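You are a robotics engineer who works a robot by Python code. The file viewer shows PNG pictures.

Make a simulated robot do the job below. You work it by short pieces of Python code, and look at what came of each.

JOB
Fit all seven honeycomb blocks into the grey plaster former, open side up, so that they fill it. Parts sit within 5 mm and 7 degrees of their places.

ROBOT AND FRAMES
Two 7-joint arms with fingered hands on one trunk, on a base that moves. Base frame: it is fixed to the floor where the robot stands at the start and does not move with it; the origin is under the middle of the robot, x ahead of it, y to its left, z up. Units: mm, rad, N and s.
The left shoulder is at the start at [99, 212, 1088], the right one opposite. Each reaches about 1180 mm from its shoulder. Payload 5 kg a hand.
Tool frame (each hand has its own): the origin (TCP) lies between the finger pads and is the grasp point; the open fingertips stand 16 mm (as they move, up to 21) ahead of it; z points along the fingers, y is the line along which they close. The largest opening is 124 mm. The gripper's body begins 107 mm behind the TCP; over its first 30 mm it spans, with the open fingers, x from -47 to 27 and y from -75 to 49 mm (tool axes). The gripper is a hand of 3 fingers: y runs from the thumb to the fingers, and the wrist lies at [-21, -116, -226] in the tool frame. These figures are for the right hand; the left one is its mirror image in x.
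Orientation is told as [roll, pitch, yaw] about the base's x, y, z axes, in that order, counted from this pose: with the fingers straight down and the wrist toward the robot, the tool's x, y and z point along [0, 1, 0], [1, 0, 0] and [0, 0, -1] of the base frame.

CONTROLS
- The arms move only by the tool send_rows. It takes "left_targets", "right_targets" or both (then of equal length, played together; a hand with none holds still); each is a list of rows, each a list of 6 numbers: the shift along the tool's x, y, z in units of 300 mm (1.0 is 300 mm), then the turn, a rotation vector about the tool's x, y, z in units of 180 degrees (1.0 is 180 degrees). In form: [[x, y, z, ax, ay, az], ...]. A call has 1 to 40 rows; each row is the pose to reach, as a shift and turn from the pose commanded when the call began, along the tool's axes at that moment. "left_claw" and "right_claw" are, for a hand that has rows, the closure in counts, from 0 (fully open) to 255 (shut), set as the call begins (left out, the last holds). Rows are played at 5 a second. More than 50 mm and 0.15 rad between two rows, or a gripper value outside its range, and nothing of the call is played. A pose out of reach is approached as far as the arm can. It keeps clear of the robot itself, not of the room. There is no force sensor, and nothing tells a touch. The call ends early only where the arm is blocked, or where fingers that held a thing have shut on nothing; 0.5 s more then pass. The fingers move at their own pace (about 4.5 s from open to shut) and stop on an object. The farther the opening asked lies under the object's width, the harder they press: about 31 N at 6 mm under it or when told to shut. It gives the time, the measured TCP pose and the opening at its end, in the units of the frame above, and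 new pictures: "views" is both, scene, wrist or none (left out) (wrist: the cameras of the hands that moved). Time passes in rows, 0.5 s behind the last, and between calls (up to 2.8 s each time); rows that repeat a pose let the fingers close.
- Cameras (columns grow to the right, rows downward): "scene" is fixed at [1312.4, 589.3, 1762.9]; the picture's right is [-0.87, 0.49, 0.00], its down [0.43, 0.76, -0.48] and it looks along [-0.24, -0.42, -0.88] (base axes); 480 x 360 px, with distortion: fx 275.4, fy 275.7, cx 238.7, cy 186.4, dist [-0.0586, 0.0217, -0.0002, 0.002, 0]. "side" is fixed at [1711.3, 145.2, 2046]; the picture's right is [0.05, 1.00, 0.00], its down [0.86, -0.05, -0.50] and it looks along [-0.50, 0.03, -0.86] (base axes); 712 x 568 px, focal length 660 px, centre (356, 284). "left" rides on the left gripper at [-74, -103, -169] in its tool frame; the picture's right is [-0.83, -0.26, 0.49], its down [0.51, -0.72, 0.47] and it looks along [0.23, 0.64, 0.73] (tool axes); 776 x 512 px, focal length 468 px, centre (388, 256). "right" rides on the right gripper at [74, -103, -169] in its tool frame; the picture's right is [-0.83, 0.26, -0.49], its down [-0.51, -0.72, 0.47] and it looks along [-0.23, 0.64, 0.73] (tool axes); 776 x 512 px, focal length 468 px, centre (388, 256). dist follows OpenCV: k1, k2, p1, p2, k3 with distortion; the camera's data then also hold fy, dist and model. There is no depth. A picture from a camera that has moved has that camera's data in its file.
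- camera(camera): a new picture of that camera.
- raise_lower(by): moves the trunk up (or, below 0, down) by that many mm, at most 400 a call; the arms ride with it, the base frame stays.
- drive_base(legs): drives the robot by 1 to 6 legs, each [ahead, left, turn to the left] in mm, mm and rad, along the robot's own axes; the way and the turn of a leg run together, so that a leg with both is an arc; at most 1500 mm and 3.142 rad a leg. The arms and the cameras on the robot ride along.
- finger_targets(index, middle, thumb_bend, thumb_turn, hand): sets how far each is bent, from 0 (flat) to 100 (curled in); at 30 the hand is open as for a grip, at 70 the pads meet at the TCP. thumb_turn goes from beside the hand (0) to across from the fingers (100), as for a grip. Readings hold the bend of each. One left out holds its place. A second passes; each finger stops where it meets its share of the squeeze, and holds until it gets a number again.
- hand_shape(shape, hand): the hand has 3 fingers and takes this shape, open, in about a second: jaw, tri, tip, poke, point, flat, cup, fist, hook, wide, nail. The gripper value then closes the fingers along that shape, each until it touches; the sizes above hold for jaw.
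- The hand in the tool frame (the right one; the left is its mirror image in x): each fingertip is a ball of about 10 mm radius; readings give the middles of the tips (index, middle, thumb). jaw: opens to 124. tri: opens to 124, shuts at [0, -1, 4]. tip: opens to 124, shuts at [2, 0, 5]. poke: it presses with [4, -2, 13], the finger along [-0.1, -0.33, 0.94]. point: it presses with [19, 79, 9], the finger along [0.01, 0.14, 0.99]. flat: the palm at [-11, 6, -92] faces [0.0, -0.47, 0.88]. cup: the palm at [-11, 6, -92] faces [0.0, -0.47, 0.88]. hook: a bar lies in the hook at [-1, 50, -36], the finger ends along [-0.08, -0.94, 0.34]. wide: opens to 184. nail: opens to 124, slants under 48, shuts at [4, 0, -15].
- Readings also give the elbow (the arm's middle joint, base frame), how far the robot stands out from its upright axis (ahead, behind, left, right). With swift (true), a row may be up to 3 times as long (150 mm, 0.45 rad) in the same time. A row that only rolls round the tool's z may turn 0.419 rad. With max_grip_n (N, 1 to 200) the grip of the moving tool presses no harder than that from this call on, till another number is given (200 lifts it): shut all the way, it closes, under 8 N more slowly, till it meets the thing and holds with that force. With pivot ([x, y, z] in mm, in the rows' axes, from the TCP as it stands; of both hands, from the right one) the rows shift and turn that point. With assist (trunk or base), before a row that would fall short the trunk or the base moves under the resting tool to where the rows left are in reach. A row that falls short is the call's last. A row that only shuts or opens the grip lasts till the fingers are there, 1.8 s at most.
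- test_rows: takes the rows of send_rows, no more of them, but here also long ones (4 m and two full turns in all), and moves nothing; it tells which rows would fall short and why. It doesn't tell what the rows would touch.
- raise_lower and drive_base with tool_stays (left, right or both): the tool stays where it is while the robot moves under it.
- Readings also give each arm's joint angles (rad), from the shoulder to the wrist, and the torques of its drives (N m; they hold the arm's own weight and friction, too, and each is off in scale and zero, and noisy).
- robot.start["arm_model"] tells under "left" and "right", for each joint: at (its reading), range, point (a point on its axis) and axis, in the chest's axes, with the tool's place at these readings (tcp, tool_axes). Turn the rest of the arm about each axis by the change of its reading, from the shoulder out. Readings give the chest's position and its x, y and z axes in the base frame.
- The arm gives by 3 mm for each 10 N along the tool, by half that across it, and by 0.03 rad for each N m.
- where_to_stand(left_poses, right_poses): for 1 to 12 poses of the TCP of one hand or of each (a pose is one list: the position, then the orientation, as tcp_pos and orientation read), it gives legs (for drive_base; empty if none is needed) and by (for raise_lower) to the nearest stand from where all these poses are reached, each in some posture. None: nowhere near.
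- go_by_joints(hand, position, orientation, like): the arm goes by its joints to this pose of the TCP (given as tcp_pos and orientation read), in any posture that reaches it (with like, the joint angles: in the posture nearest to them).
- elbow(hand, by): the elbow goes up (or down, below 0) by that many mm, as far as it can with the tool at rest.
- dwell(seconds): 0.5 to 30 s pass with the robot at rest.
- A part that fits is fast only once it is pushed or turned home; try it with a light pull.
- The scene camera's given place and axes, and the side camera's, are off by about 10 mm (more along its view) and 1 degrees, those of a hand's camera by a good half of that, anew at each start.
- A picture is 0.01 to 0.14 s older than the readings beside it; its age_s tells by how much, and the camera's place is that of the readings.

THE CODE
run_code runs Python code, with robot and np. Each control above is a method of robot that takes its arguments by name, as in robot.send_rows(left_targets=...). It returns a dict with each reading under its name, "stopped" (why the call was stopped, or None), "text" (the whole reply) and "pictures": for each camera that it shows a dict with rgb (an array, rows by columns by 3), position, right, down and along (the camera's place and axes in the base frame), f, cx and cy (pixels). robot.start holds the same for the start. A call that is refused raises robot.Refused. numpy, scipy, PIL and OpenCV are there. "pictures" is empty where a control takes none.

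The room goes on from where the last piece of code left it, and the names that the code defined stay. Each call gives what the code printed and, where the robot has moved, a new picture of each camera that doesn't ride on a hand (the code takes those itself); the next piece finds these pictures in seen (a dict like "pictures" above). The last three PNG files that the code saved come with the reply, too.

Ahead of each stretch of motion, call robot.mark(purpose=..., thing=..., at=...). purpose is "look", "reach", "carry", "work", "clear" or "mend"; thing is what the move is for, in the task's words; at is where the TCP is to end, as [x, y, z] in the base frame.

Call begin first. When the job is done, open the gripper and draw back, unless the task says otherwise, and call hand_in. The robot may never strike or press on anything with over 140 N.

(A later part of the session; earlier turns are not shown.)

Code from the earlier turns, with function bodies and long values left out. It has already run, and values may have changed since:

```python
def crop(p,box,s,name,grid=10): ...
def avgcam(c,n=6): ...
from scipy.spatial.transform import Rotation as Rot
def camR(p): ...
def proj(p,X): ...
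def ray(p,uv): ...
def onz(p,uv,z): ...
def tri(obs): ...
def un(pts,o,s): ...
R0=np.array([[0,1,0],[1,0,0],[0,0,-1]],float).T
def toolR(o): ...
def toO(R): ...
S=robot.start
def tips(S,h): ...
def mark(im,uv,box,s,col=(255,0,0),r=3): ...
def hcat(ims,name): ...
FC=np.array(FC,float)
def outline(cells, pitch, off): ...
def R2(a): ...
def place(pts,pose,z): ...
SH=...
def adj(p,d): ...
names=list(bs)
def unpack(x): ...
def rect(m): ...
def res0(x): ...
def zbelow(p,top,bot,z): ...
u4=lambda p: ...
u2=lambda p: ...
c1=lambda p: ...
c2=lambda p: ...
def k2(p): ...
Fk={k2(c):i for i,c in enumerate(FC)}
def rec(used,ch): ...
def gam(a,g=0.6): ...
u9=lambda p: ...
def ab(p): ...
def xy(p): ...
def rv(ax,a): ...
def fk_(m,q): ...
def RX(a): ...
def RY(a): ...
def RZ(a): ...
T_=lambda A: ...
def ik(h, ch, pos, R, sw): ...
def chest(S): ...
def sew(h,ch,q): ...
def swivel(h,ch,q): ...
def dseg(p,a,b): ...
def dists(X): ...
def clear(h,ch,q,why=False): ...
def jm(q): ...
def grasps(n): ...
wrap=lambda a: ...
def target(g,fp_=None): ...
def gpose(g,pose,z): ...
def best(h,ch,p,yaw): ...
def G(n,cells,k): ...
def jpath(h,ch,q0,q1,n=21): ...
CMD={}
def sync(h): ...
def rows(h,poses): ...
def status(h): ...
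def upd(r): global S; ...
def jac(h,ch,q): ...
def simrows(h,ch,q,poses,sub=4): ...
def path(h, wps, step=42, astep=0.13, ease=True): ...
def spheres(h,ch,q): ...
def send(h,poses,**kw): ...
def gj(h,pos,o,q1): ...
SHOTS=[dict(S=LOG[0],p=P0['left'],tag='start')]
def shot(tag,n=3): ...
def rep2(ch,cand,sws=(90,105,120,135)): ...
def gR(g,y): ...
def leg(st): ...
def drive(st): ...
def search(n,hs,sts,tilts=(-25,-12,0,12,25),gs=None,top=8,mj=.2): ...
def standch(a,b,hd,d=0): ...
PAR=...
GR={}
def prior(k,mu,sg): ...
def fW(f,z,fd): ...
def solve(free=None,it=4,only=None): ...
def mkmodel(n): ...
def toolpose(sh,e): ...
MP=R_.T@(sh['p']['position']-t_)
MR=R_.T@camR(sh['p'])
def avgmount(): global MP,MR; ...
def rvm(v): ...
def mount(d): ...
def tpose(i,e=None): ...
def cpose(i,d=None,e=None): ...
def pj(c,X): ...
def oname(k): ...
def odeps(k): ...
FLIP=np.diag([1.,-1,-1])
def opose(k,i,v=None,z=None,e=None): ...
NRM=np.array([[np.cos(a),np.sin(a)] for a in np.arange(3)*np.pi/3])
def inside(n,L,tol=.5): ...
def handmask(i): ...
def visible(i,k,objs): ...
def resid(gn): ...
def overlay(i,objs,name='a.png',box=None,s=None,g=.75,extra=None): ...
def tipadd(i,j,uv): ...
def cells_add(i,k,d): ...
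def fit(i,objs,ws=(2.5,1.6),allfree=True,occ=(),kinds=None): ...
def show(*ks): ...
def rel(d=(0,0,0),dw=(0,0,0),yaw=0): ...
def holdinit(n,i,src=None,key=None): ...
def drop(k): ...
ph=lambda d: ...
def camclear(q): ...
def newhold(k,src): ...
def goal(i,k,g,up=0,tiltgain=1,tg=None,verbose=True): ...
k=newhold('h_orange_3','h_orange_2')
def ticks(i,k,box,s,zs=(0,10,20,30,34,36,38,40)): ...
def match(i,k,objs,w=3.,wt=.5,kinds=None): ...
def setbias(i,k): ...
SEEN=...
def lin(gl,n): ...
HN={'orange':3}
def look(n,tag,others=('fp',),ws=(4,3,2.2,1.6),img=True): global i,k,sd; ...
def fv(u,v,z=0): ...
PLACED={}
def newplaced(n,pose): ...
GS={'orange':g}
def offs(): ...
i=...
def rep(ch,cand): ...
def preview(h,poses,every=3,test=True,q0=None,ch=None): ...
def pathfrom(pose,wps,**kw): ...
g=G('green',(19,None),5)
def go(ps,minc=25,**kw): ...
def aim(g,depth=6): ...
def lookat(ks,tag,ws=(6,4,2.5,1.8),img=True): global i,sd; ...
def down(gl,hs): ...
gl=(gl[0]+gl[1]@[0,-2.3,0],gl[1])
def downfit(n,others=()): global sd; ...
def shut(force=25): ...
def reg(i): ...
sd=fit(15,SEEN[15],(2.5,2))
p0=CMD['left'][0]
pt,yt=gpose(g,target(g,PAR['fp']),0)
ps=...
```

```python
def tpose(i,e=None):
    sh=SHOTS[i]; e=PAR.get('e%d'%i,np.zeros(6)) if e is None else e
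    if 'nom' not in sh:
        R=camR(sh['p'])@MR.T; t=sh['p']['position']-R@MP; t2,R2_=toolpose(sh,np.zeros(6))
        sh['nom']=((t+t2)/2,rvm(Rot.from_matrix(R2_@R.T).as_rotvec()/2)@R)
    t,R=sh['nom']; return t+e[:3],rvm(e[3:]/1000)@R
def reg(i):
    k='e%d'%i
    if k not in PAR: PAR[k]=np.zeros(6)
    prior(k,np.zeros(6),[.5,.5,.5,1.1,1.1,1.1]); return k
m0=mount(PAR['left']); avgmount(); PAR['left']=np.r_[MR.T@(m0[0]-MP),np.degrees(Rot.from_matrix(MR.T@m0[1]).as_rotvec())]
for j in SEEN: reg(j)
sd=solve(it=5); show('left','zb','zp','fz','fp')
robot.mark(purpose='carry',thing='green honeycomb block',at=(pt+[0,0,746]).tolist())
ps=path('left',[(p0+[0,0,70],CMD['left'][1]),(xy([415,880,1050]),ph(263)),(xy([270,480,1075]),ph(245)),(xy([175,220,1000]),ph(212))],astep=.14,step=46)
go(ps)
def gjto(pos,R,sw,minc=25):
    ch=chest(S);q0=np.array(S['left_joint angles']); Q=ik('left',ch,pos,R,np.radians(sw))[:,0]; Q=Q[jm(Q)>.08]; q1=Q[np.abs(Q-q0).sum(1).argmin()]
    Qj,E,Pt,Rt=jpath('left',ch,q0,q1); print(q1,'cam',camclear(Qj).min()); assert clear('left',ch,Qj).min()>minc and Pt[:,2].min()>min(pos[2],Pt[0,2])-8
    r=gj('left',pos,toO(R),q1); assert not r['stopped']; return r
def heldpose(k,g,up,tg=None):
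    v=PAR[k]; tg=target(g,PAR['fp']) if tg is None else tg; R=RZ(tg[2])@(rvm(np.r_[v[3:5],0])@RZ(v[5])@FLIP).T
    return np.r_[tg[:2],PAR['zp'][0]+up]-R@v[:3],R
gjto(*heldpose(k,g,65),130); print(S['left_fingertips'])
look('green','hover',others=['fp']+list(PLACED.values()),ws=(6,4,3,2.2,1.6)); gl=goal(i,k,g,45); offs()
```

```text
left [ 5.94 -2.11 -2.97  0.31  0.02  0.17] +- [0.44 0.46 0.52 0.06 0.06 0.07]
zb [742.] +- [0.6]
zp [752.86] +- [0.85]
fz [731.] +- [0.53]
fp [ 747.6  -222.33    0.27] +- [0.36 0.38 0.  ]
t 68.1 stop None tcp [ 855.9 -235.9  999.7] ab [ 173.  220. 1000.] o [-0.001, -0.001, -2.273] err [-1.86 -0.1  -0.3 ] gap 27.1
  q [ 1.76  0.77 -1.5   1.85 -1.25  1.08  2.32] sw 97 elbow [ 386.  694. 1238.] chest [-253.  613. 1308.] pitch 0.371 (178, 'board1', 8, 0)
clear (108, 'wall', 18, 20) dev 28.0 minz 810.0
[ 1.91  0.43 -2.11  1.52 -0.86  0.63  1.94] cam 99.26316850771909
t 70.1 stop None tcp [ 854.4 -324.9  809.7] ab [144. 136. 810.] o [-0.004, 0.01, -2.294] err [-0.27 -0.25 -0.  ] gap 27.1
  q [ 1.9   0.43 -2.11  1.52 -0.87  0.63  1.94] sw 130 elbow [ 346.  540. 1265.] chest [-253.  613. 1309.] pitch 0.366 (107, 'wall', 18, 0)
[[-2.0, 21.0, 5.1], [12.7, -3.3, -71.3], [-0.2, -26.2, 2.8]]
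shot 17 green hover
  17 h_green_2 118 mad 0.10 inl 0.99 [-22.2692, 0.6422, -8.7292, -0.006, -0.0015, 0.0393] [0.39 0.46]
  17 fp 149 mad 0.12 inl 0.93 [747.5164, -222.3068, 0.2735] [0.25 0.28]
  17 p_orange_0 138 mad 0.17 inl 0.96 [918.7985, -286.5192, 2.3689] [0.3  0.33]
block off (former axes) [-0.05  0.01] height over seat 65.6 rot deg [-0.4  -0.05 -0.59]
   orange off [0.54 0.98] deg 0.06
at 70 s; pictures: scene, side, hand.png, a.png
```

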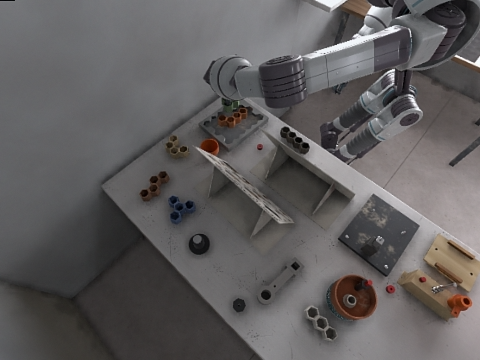

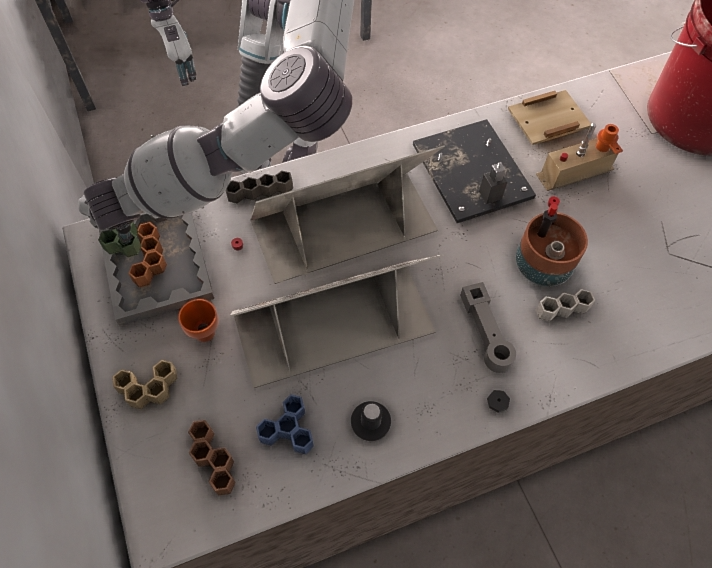

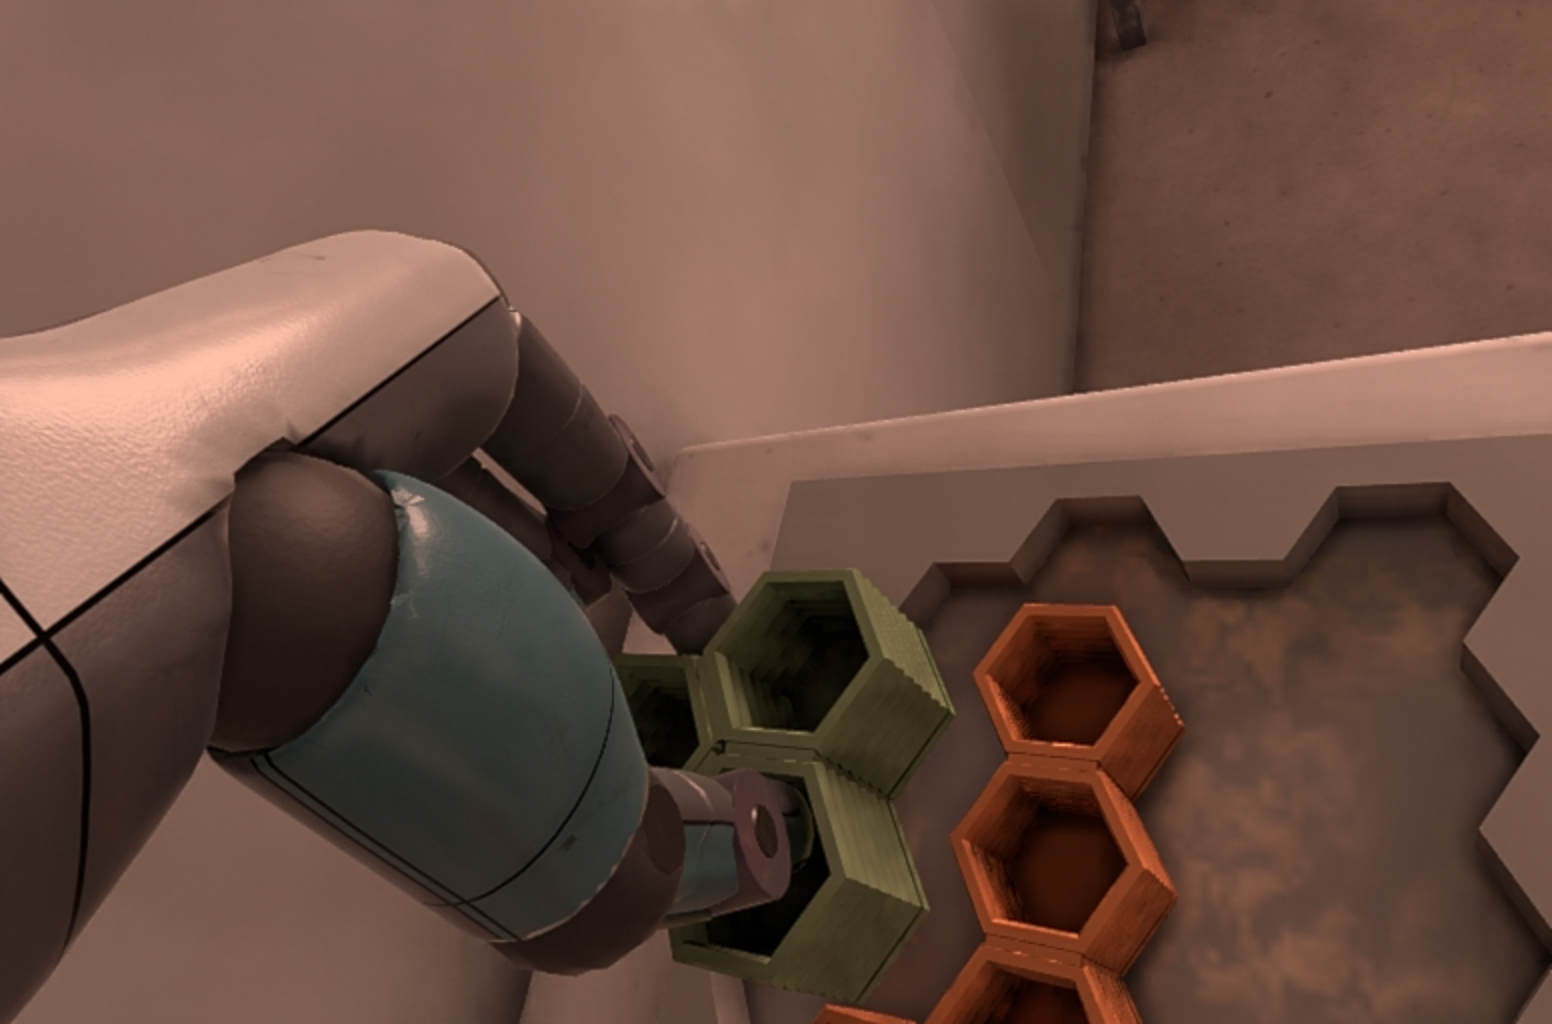

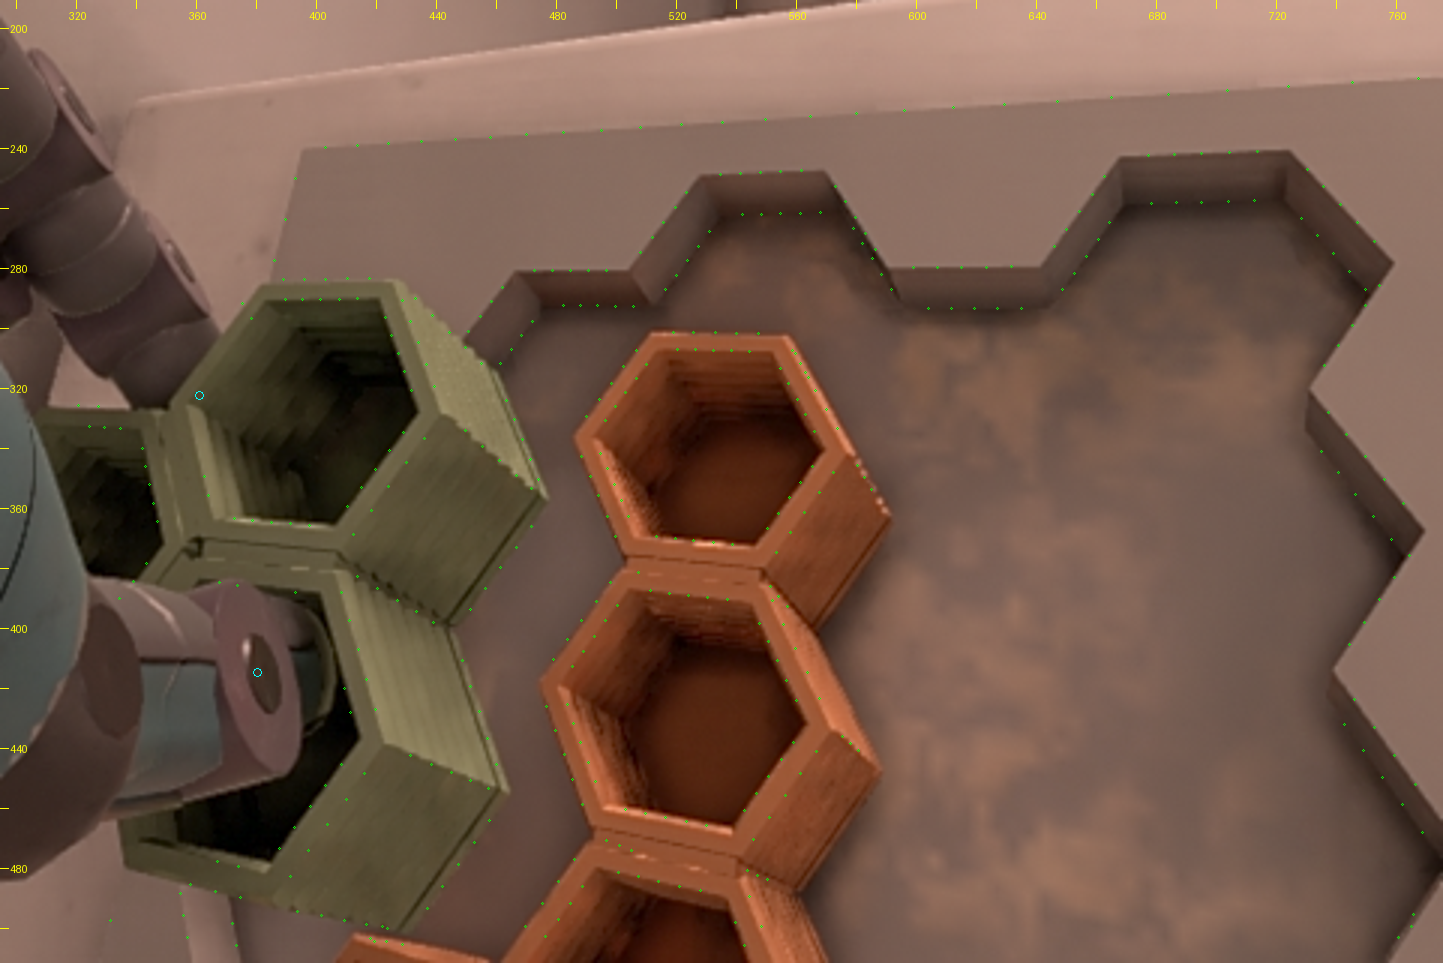

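```python
from scipy.optimize import minimize
def edgepts(n):
    O=outline(SH[n],42,-1.2); return np.concatenate([O+(np.roll(O,1,0)-O)*t for t in (0,.08,.25,.5,.75,.92)])
EP={n:edgepts(n) for n in names}
OUTC=np.array(list({k2(c+[np.cos(a),np.sin(a)]):c+[np.cos(a),np.sin(a)] for c in FC for a in np.arange(6)*np.pi/3 if k2(c+[np.cos(a),np.sin(a)]) not in Fk}.values()))
def gapsX(X,skip=None):
    o={}
    for m,cells,pose,ap in [('wall',OUTC,PAR['fp'],21.1)]+[(m,SH[m],PAR[kk],19.8) for m,kk in PLACED.items() if m!=skip]:
        L=(X[:,:2]-pose[:2])@R2(pose[2]); v=np.abs((L[:,None]-cells*42)@NRM.T).max(2).min()-ap
        if v<12:o[m]=float(v)
    return o
def gaps(n,pose): return gapsX(place(EP[n],pose,0),n)
def tgoff(g,u=0,v=0,deg=0):
    tg=target(g,PAR['fp']); c=SH[g['n']].mean(0)*42; cw=place(c,tg,0)[0,:2]+fv(u,v)[:2]; a=tg[2]+np.radians(deg); return np.r_[cw-R2(a)@c,a]
def bestoff(g,lam=.06):
    f=lambda x:-min(gaps(g['n'],tgoff(g,*x)).values(),default=12)+lam*(x[0]**2+x[1]**2+2*x[2]**2)
    r=min((minimize(f,x0,method='Nelder-Mead',options=dict(initial_simplex=x0+np.r_[np.zeros((1,3)),np.eye(3)*.7])) for x0 in (np.zeros(3),-np.ones(3)*.5)),key=lambda r:r.fun)
    print('best off',r.x,{m:round(v,1) for m,v in gaps(g['n'],tgoff(g,*r.x)).items()}); return r.x
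def heldgaps():
    n=oname(k);t,R=opose(k,i); X=np.c_[EP[n],np.full(len(EP[n]),-39.5)]@R.T+t
    print('foot gaps',{m:round(v,1) for m,v in gapsX(X,n).items()},'foot over floor %.1f..%.1f'%tuple(np.array([X[:,2].min(),X[:,2].max()])-(PAR['zp'][0]-39.5)),'torques',S['left_joint torques'])
def others(): return ['fp']+list(PLACED.values())
def lower(up,off,n=None,tag='lower',tiltgain=1,ws=(4,3,2.2,1.6),img=True):
    gl=goal(i,k,g,up,tiltgain,tgoff(g,*off),False); H=CMD['left'][0][2]-gl[0][2]; n=n or max(2,int(np.ceil(abs(H)/9)))
    ps=[(np.r_[gl[0][:2],gl[0][2]+H*(1-t)],gl[1]) for t in np.arange(1,n+1)/n]
    go(ps,minc=12); look(g['n'],tag,others(),ws,img); goal(i,k,g); heldgaps()
bo=bestoff(g); heldgaps(); lower(24,bo)
```

```text
best off [0.79 1.41 0.06] {'wall': 1.9, 'orange': 1.9}
foot gaps {'wall': 0.8, 'orange': 2.5} foot over floor 65.2..65.8 torques [45.53, 0.61, 14.13, -2.68, 0.5, -0.95, 0.2]
t 71.4 stop None tcp [ 854.4 -322.1  767.5] ab [145. 139. 768.] o [-0.001, 0.001, -2.305] err [-0.61  0.83 -0.68] gap 27.1
  q [ 1.83  0.42 -2.1   1.47 -0.87  0.62  1.88] sw 127 elbow [ 339.  541. 1233.] chest [-253.  613. 1309.] pitch 0.367 (76, 'board1', 8, 0)
shot 18 green lower
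  18 h_green_3 92 mad 0.10 inl 1.00 [-22.2212, 0.5804, -8.6954, -0.0038, 0.0016, 0.0402] [0.43 0.5 ]
  18 fp 145 mad 0.13 inl 0.94 [747.5336, -222.3418, 0.2736] [0.22 0.25]
  18 p_orange_0 154 mad 0.27 inl 1.00 [918.8432, -286.522, 2.3692] [0.24 0.28]
block off (former axes) [0.45 2.29] height over seat 24.2 rot deg [ 0.11 -0.15  0.03]
foot gaps {'wall': 1.5, 'orange': 1.1} foot over floor 24.0..24.3 torques [46.03, 0.2, 14.5, -1.77, 0.56, -0.93, 0.25]
at 71 s; pictures: scene, side, hand.png, a.png
```

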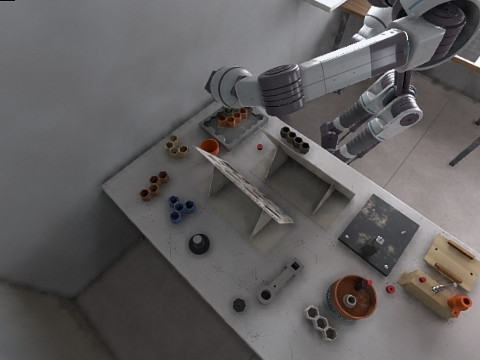

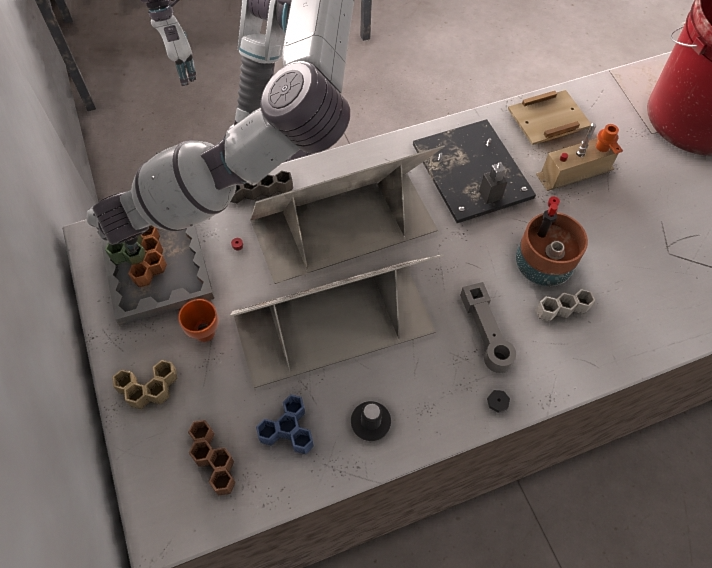

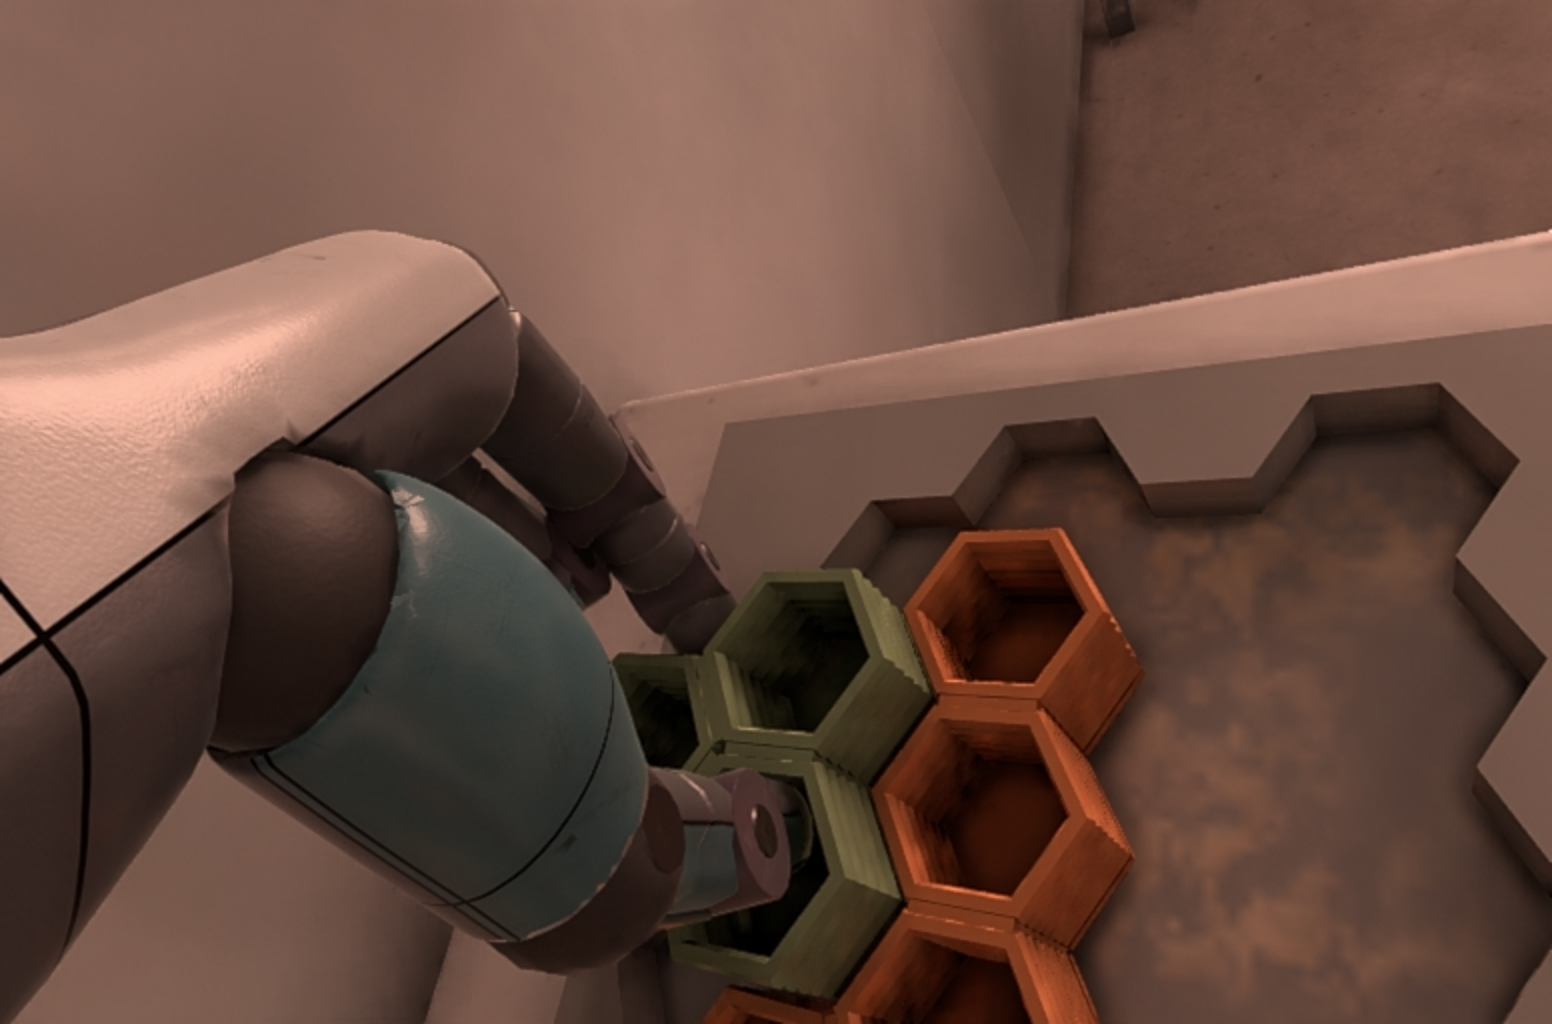

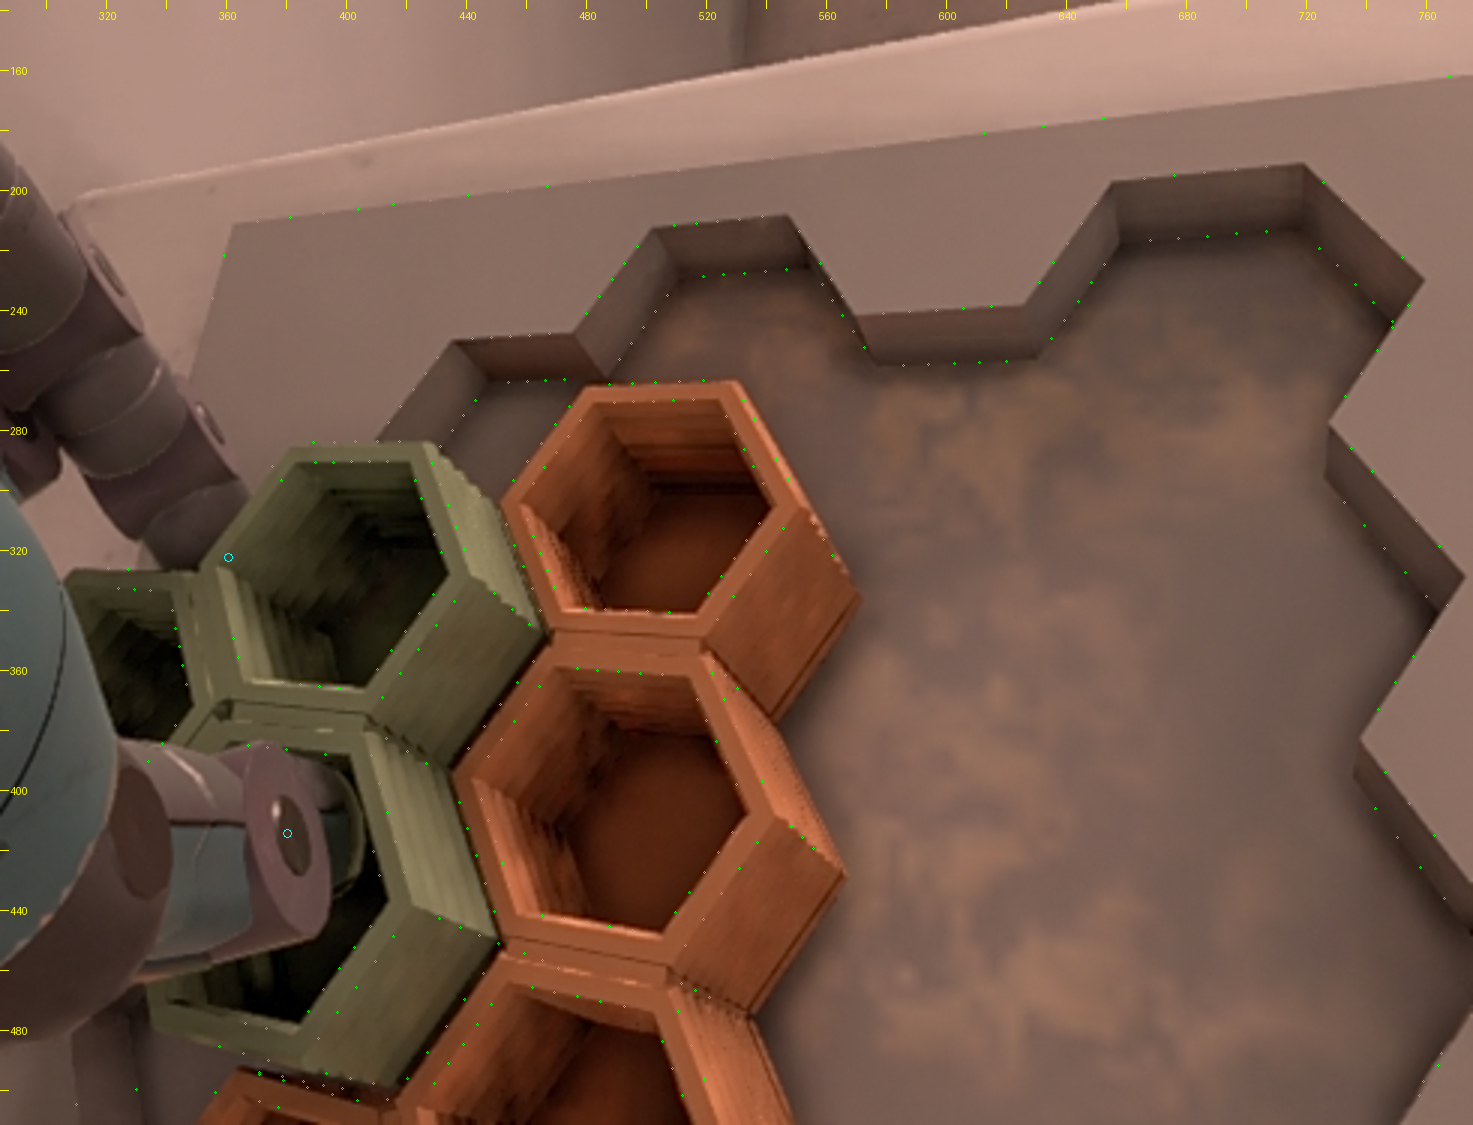

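```python
def seat(off_in,off_end,ups=(16,9),end=.8,ws=(4,3,2.2,1.6),tiltgain=1):
    ps=[goal(i,k,g,u,tiltgain,tgoff(g,*off_in),False) for u in ups]+[goal(i,k,g,u,tiltgain,tgoff(g,*off_end),False) for u in (4,end)]
    go(ps,minc=12); look(g['n'],'seat',others(),ws); goal(i,k,g); heldgaps()
seat((.9,1.7,0),(0,-.2,0))
```

```text
t 72.5 stop None tcp [ 854.6 -325.7  745.8] ab [144. 135. 746.] o [0.0, 0.01, -2.302] err [-0.63 -0.23  1.03] gap 27.2
  q [ 1.8   0.4  -2.1   1.43 -0.87  0.62  1.87] sw 127 elbow [ 334.  533. 1221.] chest [-253.  614. 1309.] pitch 0.366 (65, 'board1', 8, 0)
shot 19 green seat
  19 h_green_4 81 mad 0.14 inl 0.99 [-24.0283, 0.2244, -9.1677, 0.0105, 0.0004, 0.0384] [0.46 0.52]
  19 fp 128 mad 0.16 inl 0.96 [747.5224, -222.3391, 0.2736] [0.2  0.23]
  19 p_orange_0 152 mad 0.28 inl 0.95 [918.7529, -286.509, 2.3684] [0.22 0.25]
block off (former axes) [0.21 0.9 ] height over seat 3.7 rot deg [-0.87  0.76 -0.2 ]
foot gaps {'wall': 1.7, 'orange': 2.2} foot over floor 3.0..4.6 torques [41.14, -0.97, 12.63, -1.07, 0.73, -0.5, 0.17]
at 73 s; pictures: scene, side, hand.png, a.png
```

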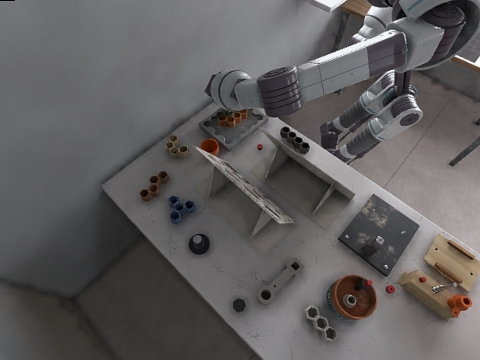

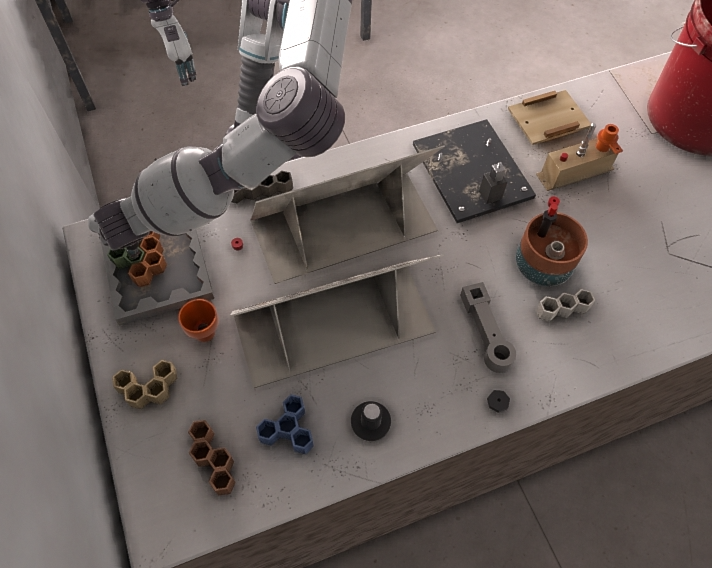

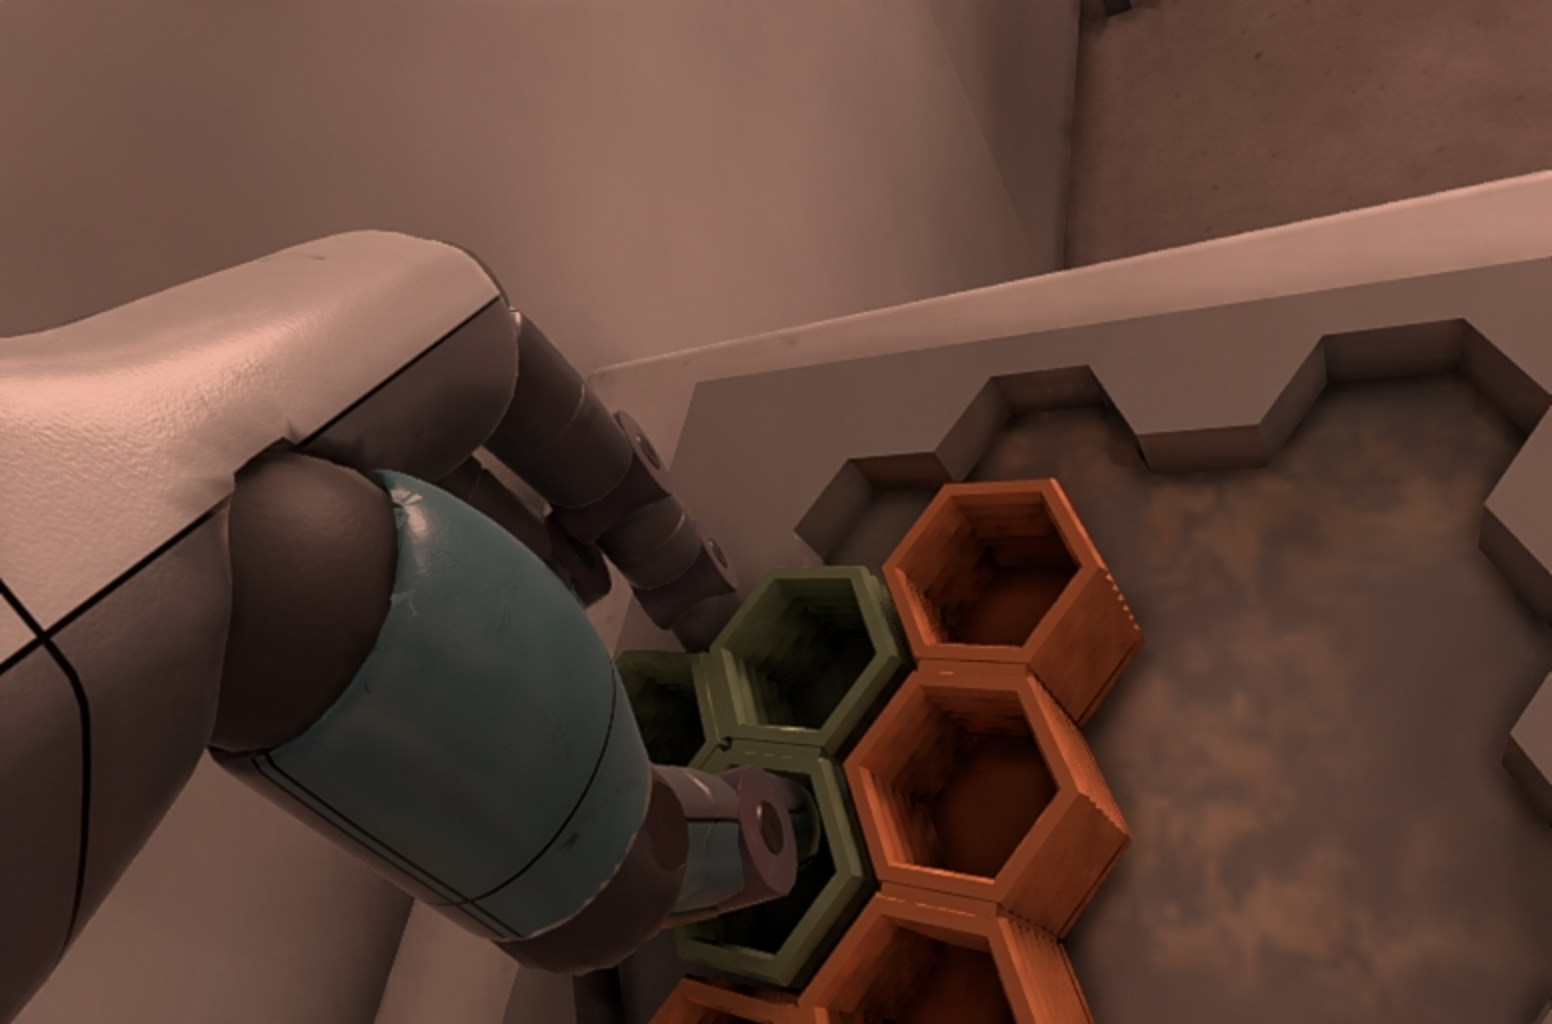

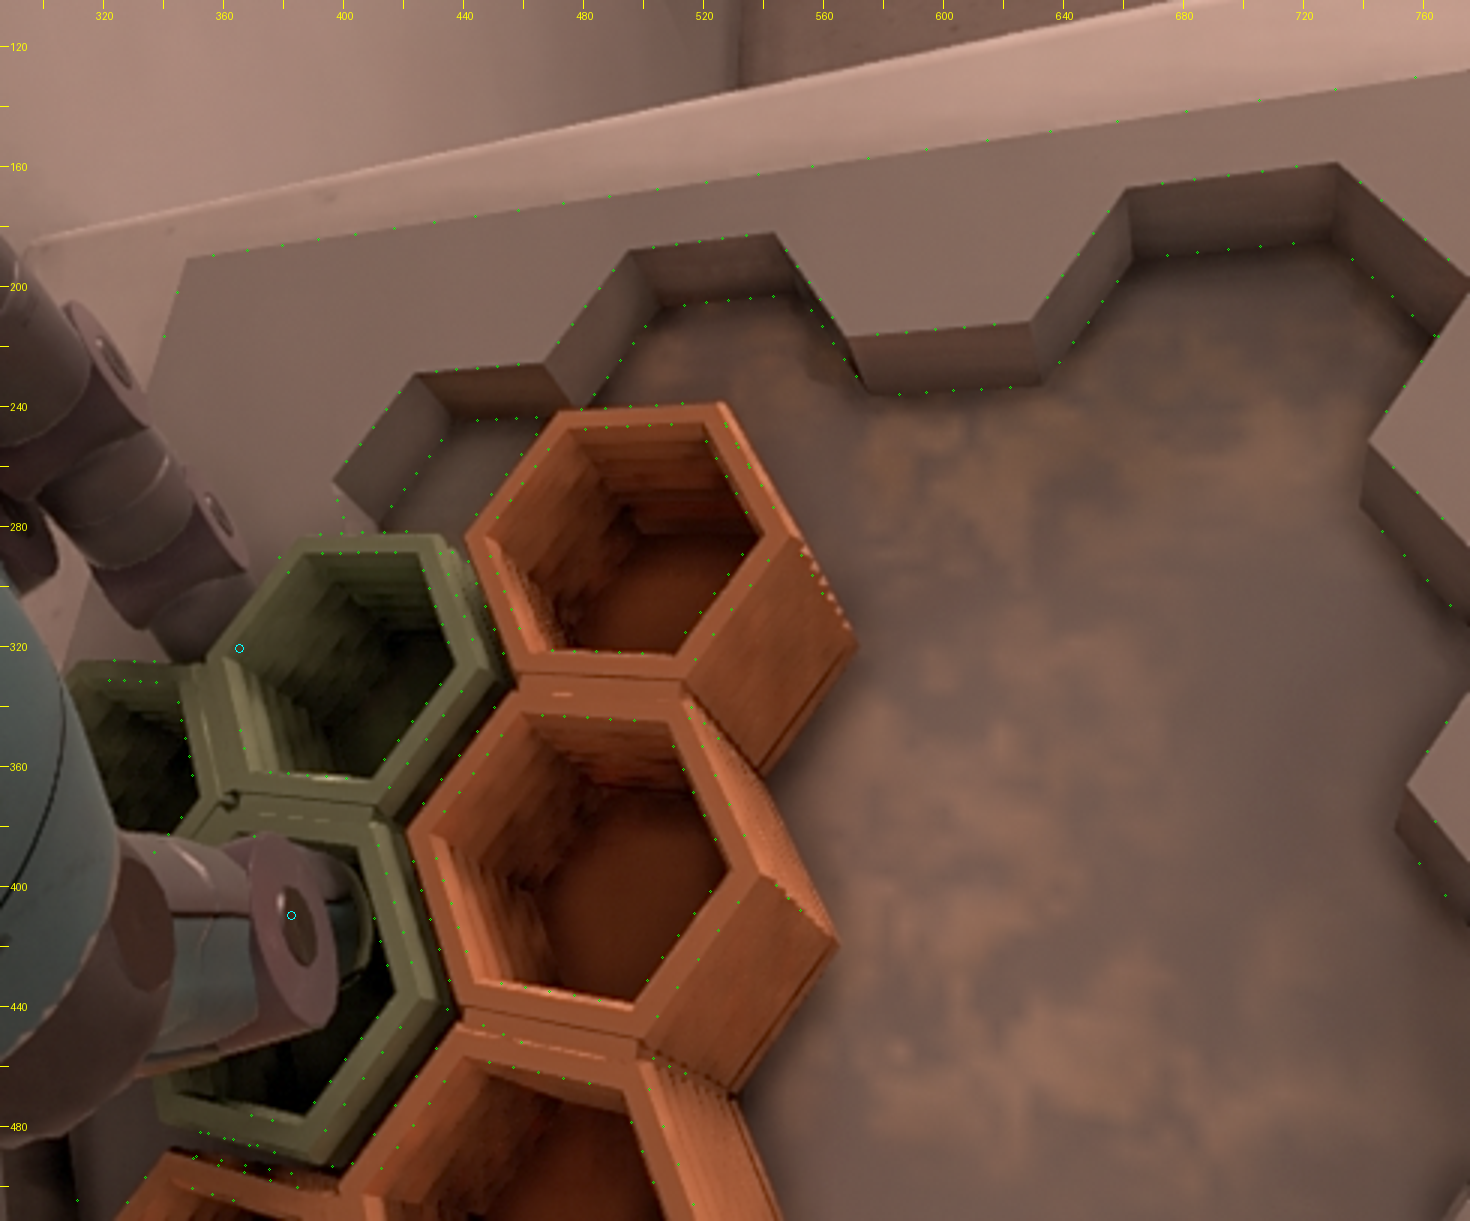

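```python
def release(claw,up=90,moved=()):
    global i,sd
    n=g['n']; to,Ro=opose(k,i); c=np.r_[SH[n].mean(0)*42,-30]; a=np.arctan2(Ro[1,0],Ro[0,0]); pose=np.r_[(to+Ro@c)[:2]-R2(a)@c[:2],a]
    robot.mark(purpose='clear',thing=n+' honeycomb block',at=(CMD['left'][0]+[0,0,up]).tolist())
    g0=S['left_finger_gap']; send('left',[rel()],left_claw=claw); print(S['left_fingertips']); assert S['left_finger_gap']>g0+4
    go([rel(dw=(0,0,h)) for h in (10,28,60,up)],minc=12)
    for m in list(PLACED): newplaced(m,PAR[PLACED[m]]); prior(PLACED[m],PAR[PLACED[m]],[.7,.7,.01])
    newplaced(n,pose); lookat(others(),n+' placed',(4,3,2.2,1.6)); offs(); show('zp')
release(175)
```

```text
t 74.0 stop None tcp [ 854.2 -325.6  748.3] ab [144. 136. 748.] o [-0.002, 0.01, -2.305] err [-1.03 -0.13  3.53] gap 39.2
  q [ 1.8   0.4  -2.1   1.43 -0.87  0.62  1.86] sw 127 elbow [ 334.  533. 1221.] chest [-254.  613. 1308.] pitch 0.366 (65, 'board1', 8, 0)
[[-2.7, 28.3, 5.3], [12.7, -3.3, -71.3], [-2.0, -29.3, 3.3]]
t 75.5 stop None tcp [ 852.5 -324.8  834.1] ab [143. 137. 834.] o [-0.001, 0.012, -2.304] err [-2.73  0.67 -0.67] gap 40.6
  q [ 1.94  0.44 -2.1   1.55 -0.87  0.65  1.97] sw 130 elbow [ 348.  545. 1283.] chest [-254.  613. 1308.] pitch 0.367 (109, 'wall', 18, 0)
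shot 20 green placed
  20 fp 169 mad 0.16 inl 0.92 [747.5726, -222.3843, 0.2738] [0.19 0.22]
  20 p_orange_1 137 mad 0.18 inl 1.00 [918.7167, -286.5483, 2.3655] [0.27 0.4 ]
  20 p_green_0 125 mad 0.12 inl 0.99 [836.9918, -310.2567, -0.7661] [0.3  0.35]
   orange off [0.5 1.2] deg -0.15
   green off [-0.58  0.5 ] deg 0.42
zp [752.8] +- [0.55]
at 75 s; pictures: scene, side, hand.png, a.png
```

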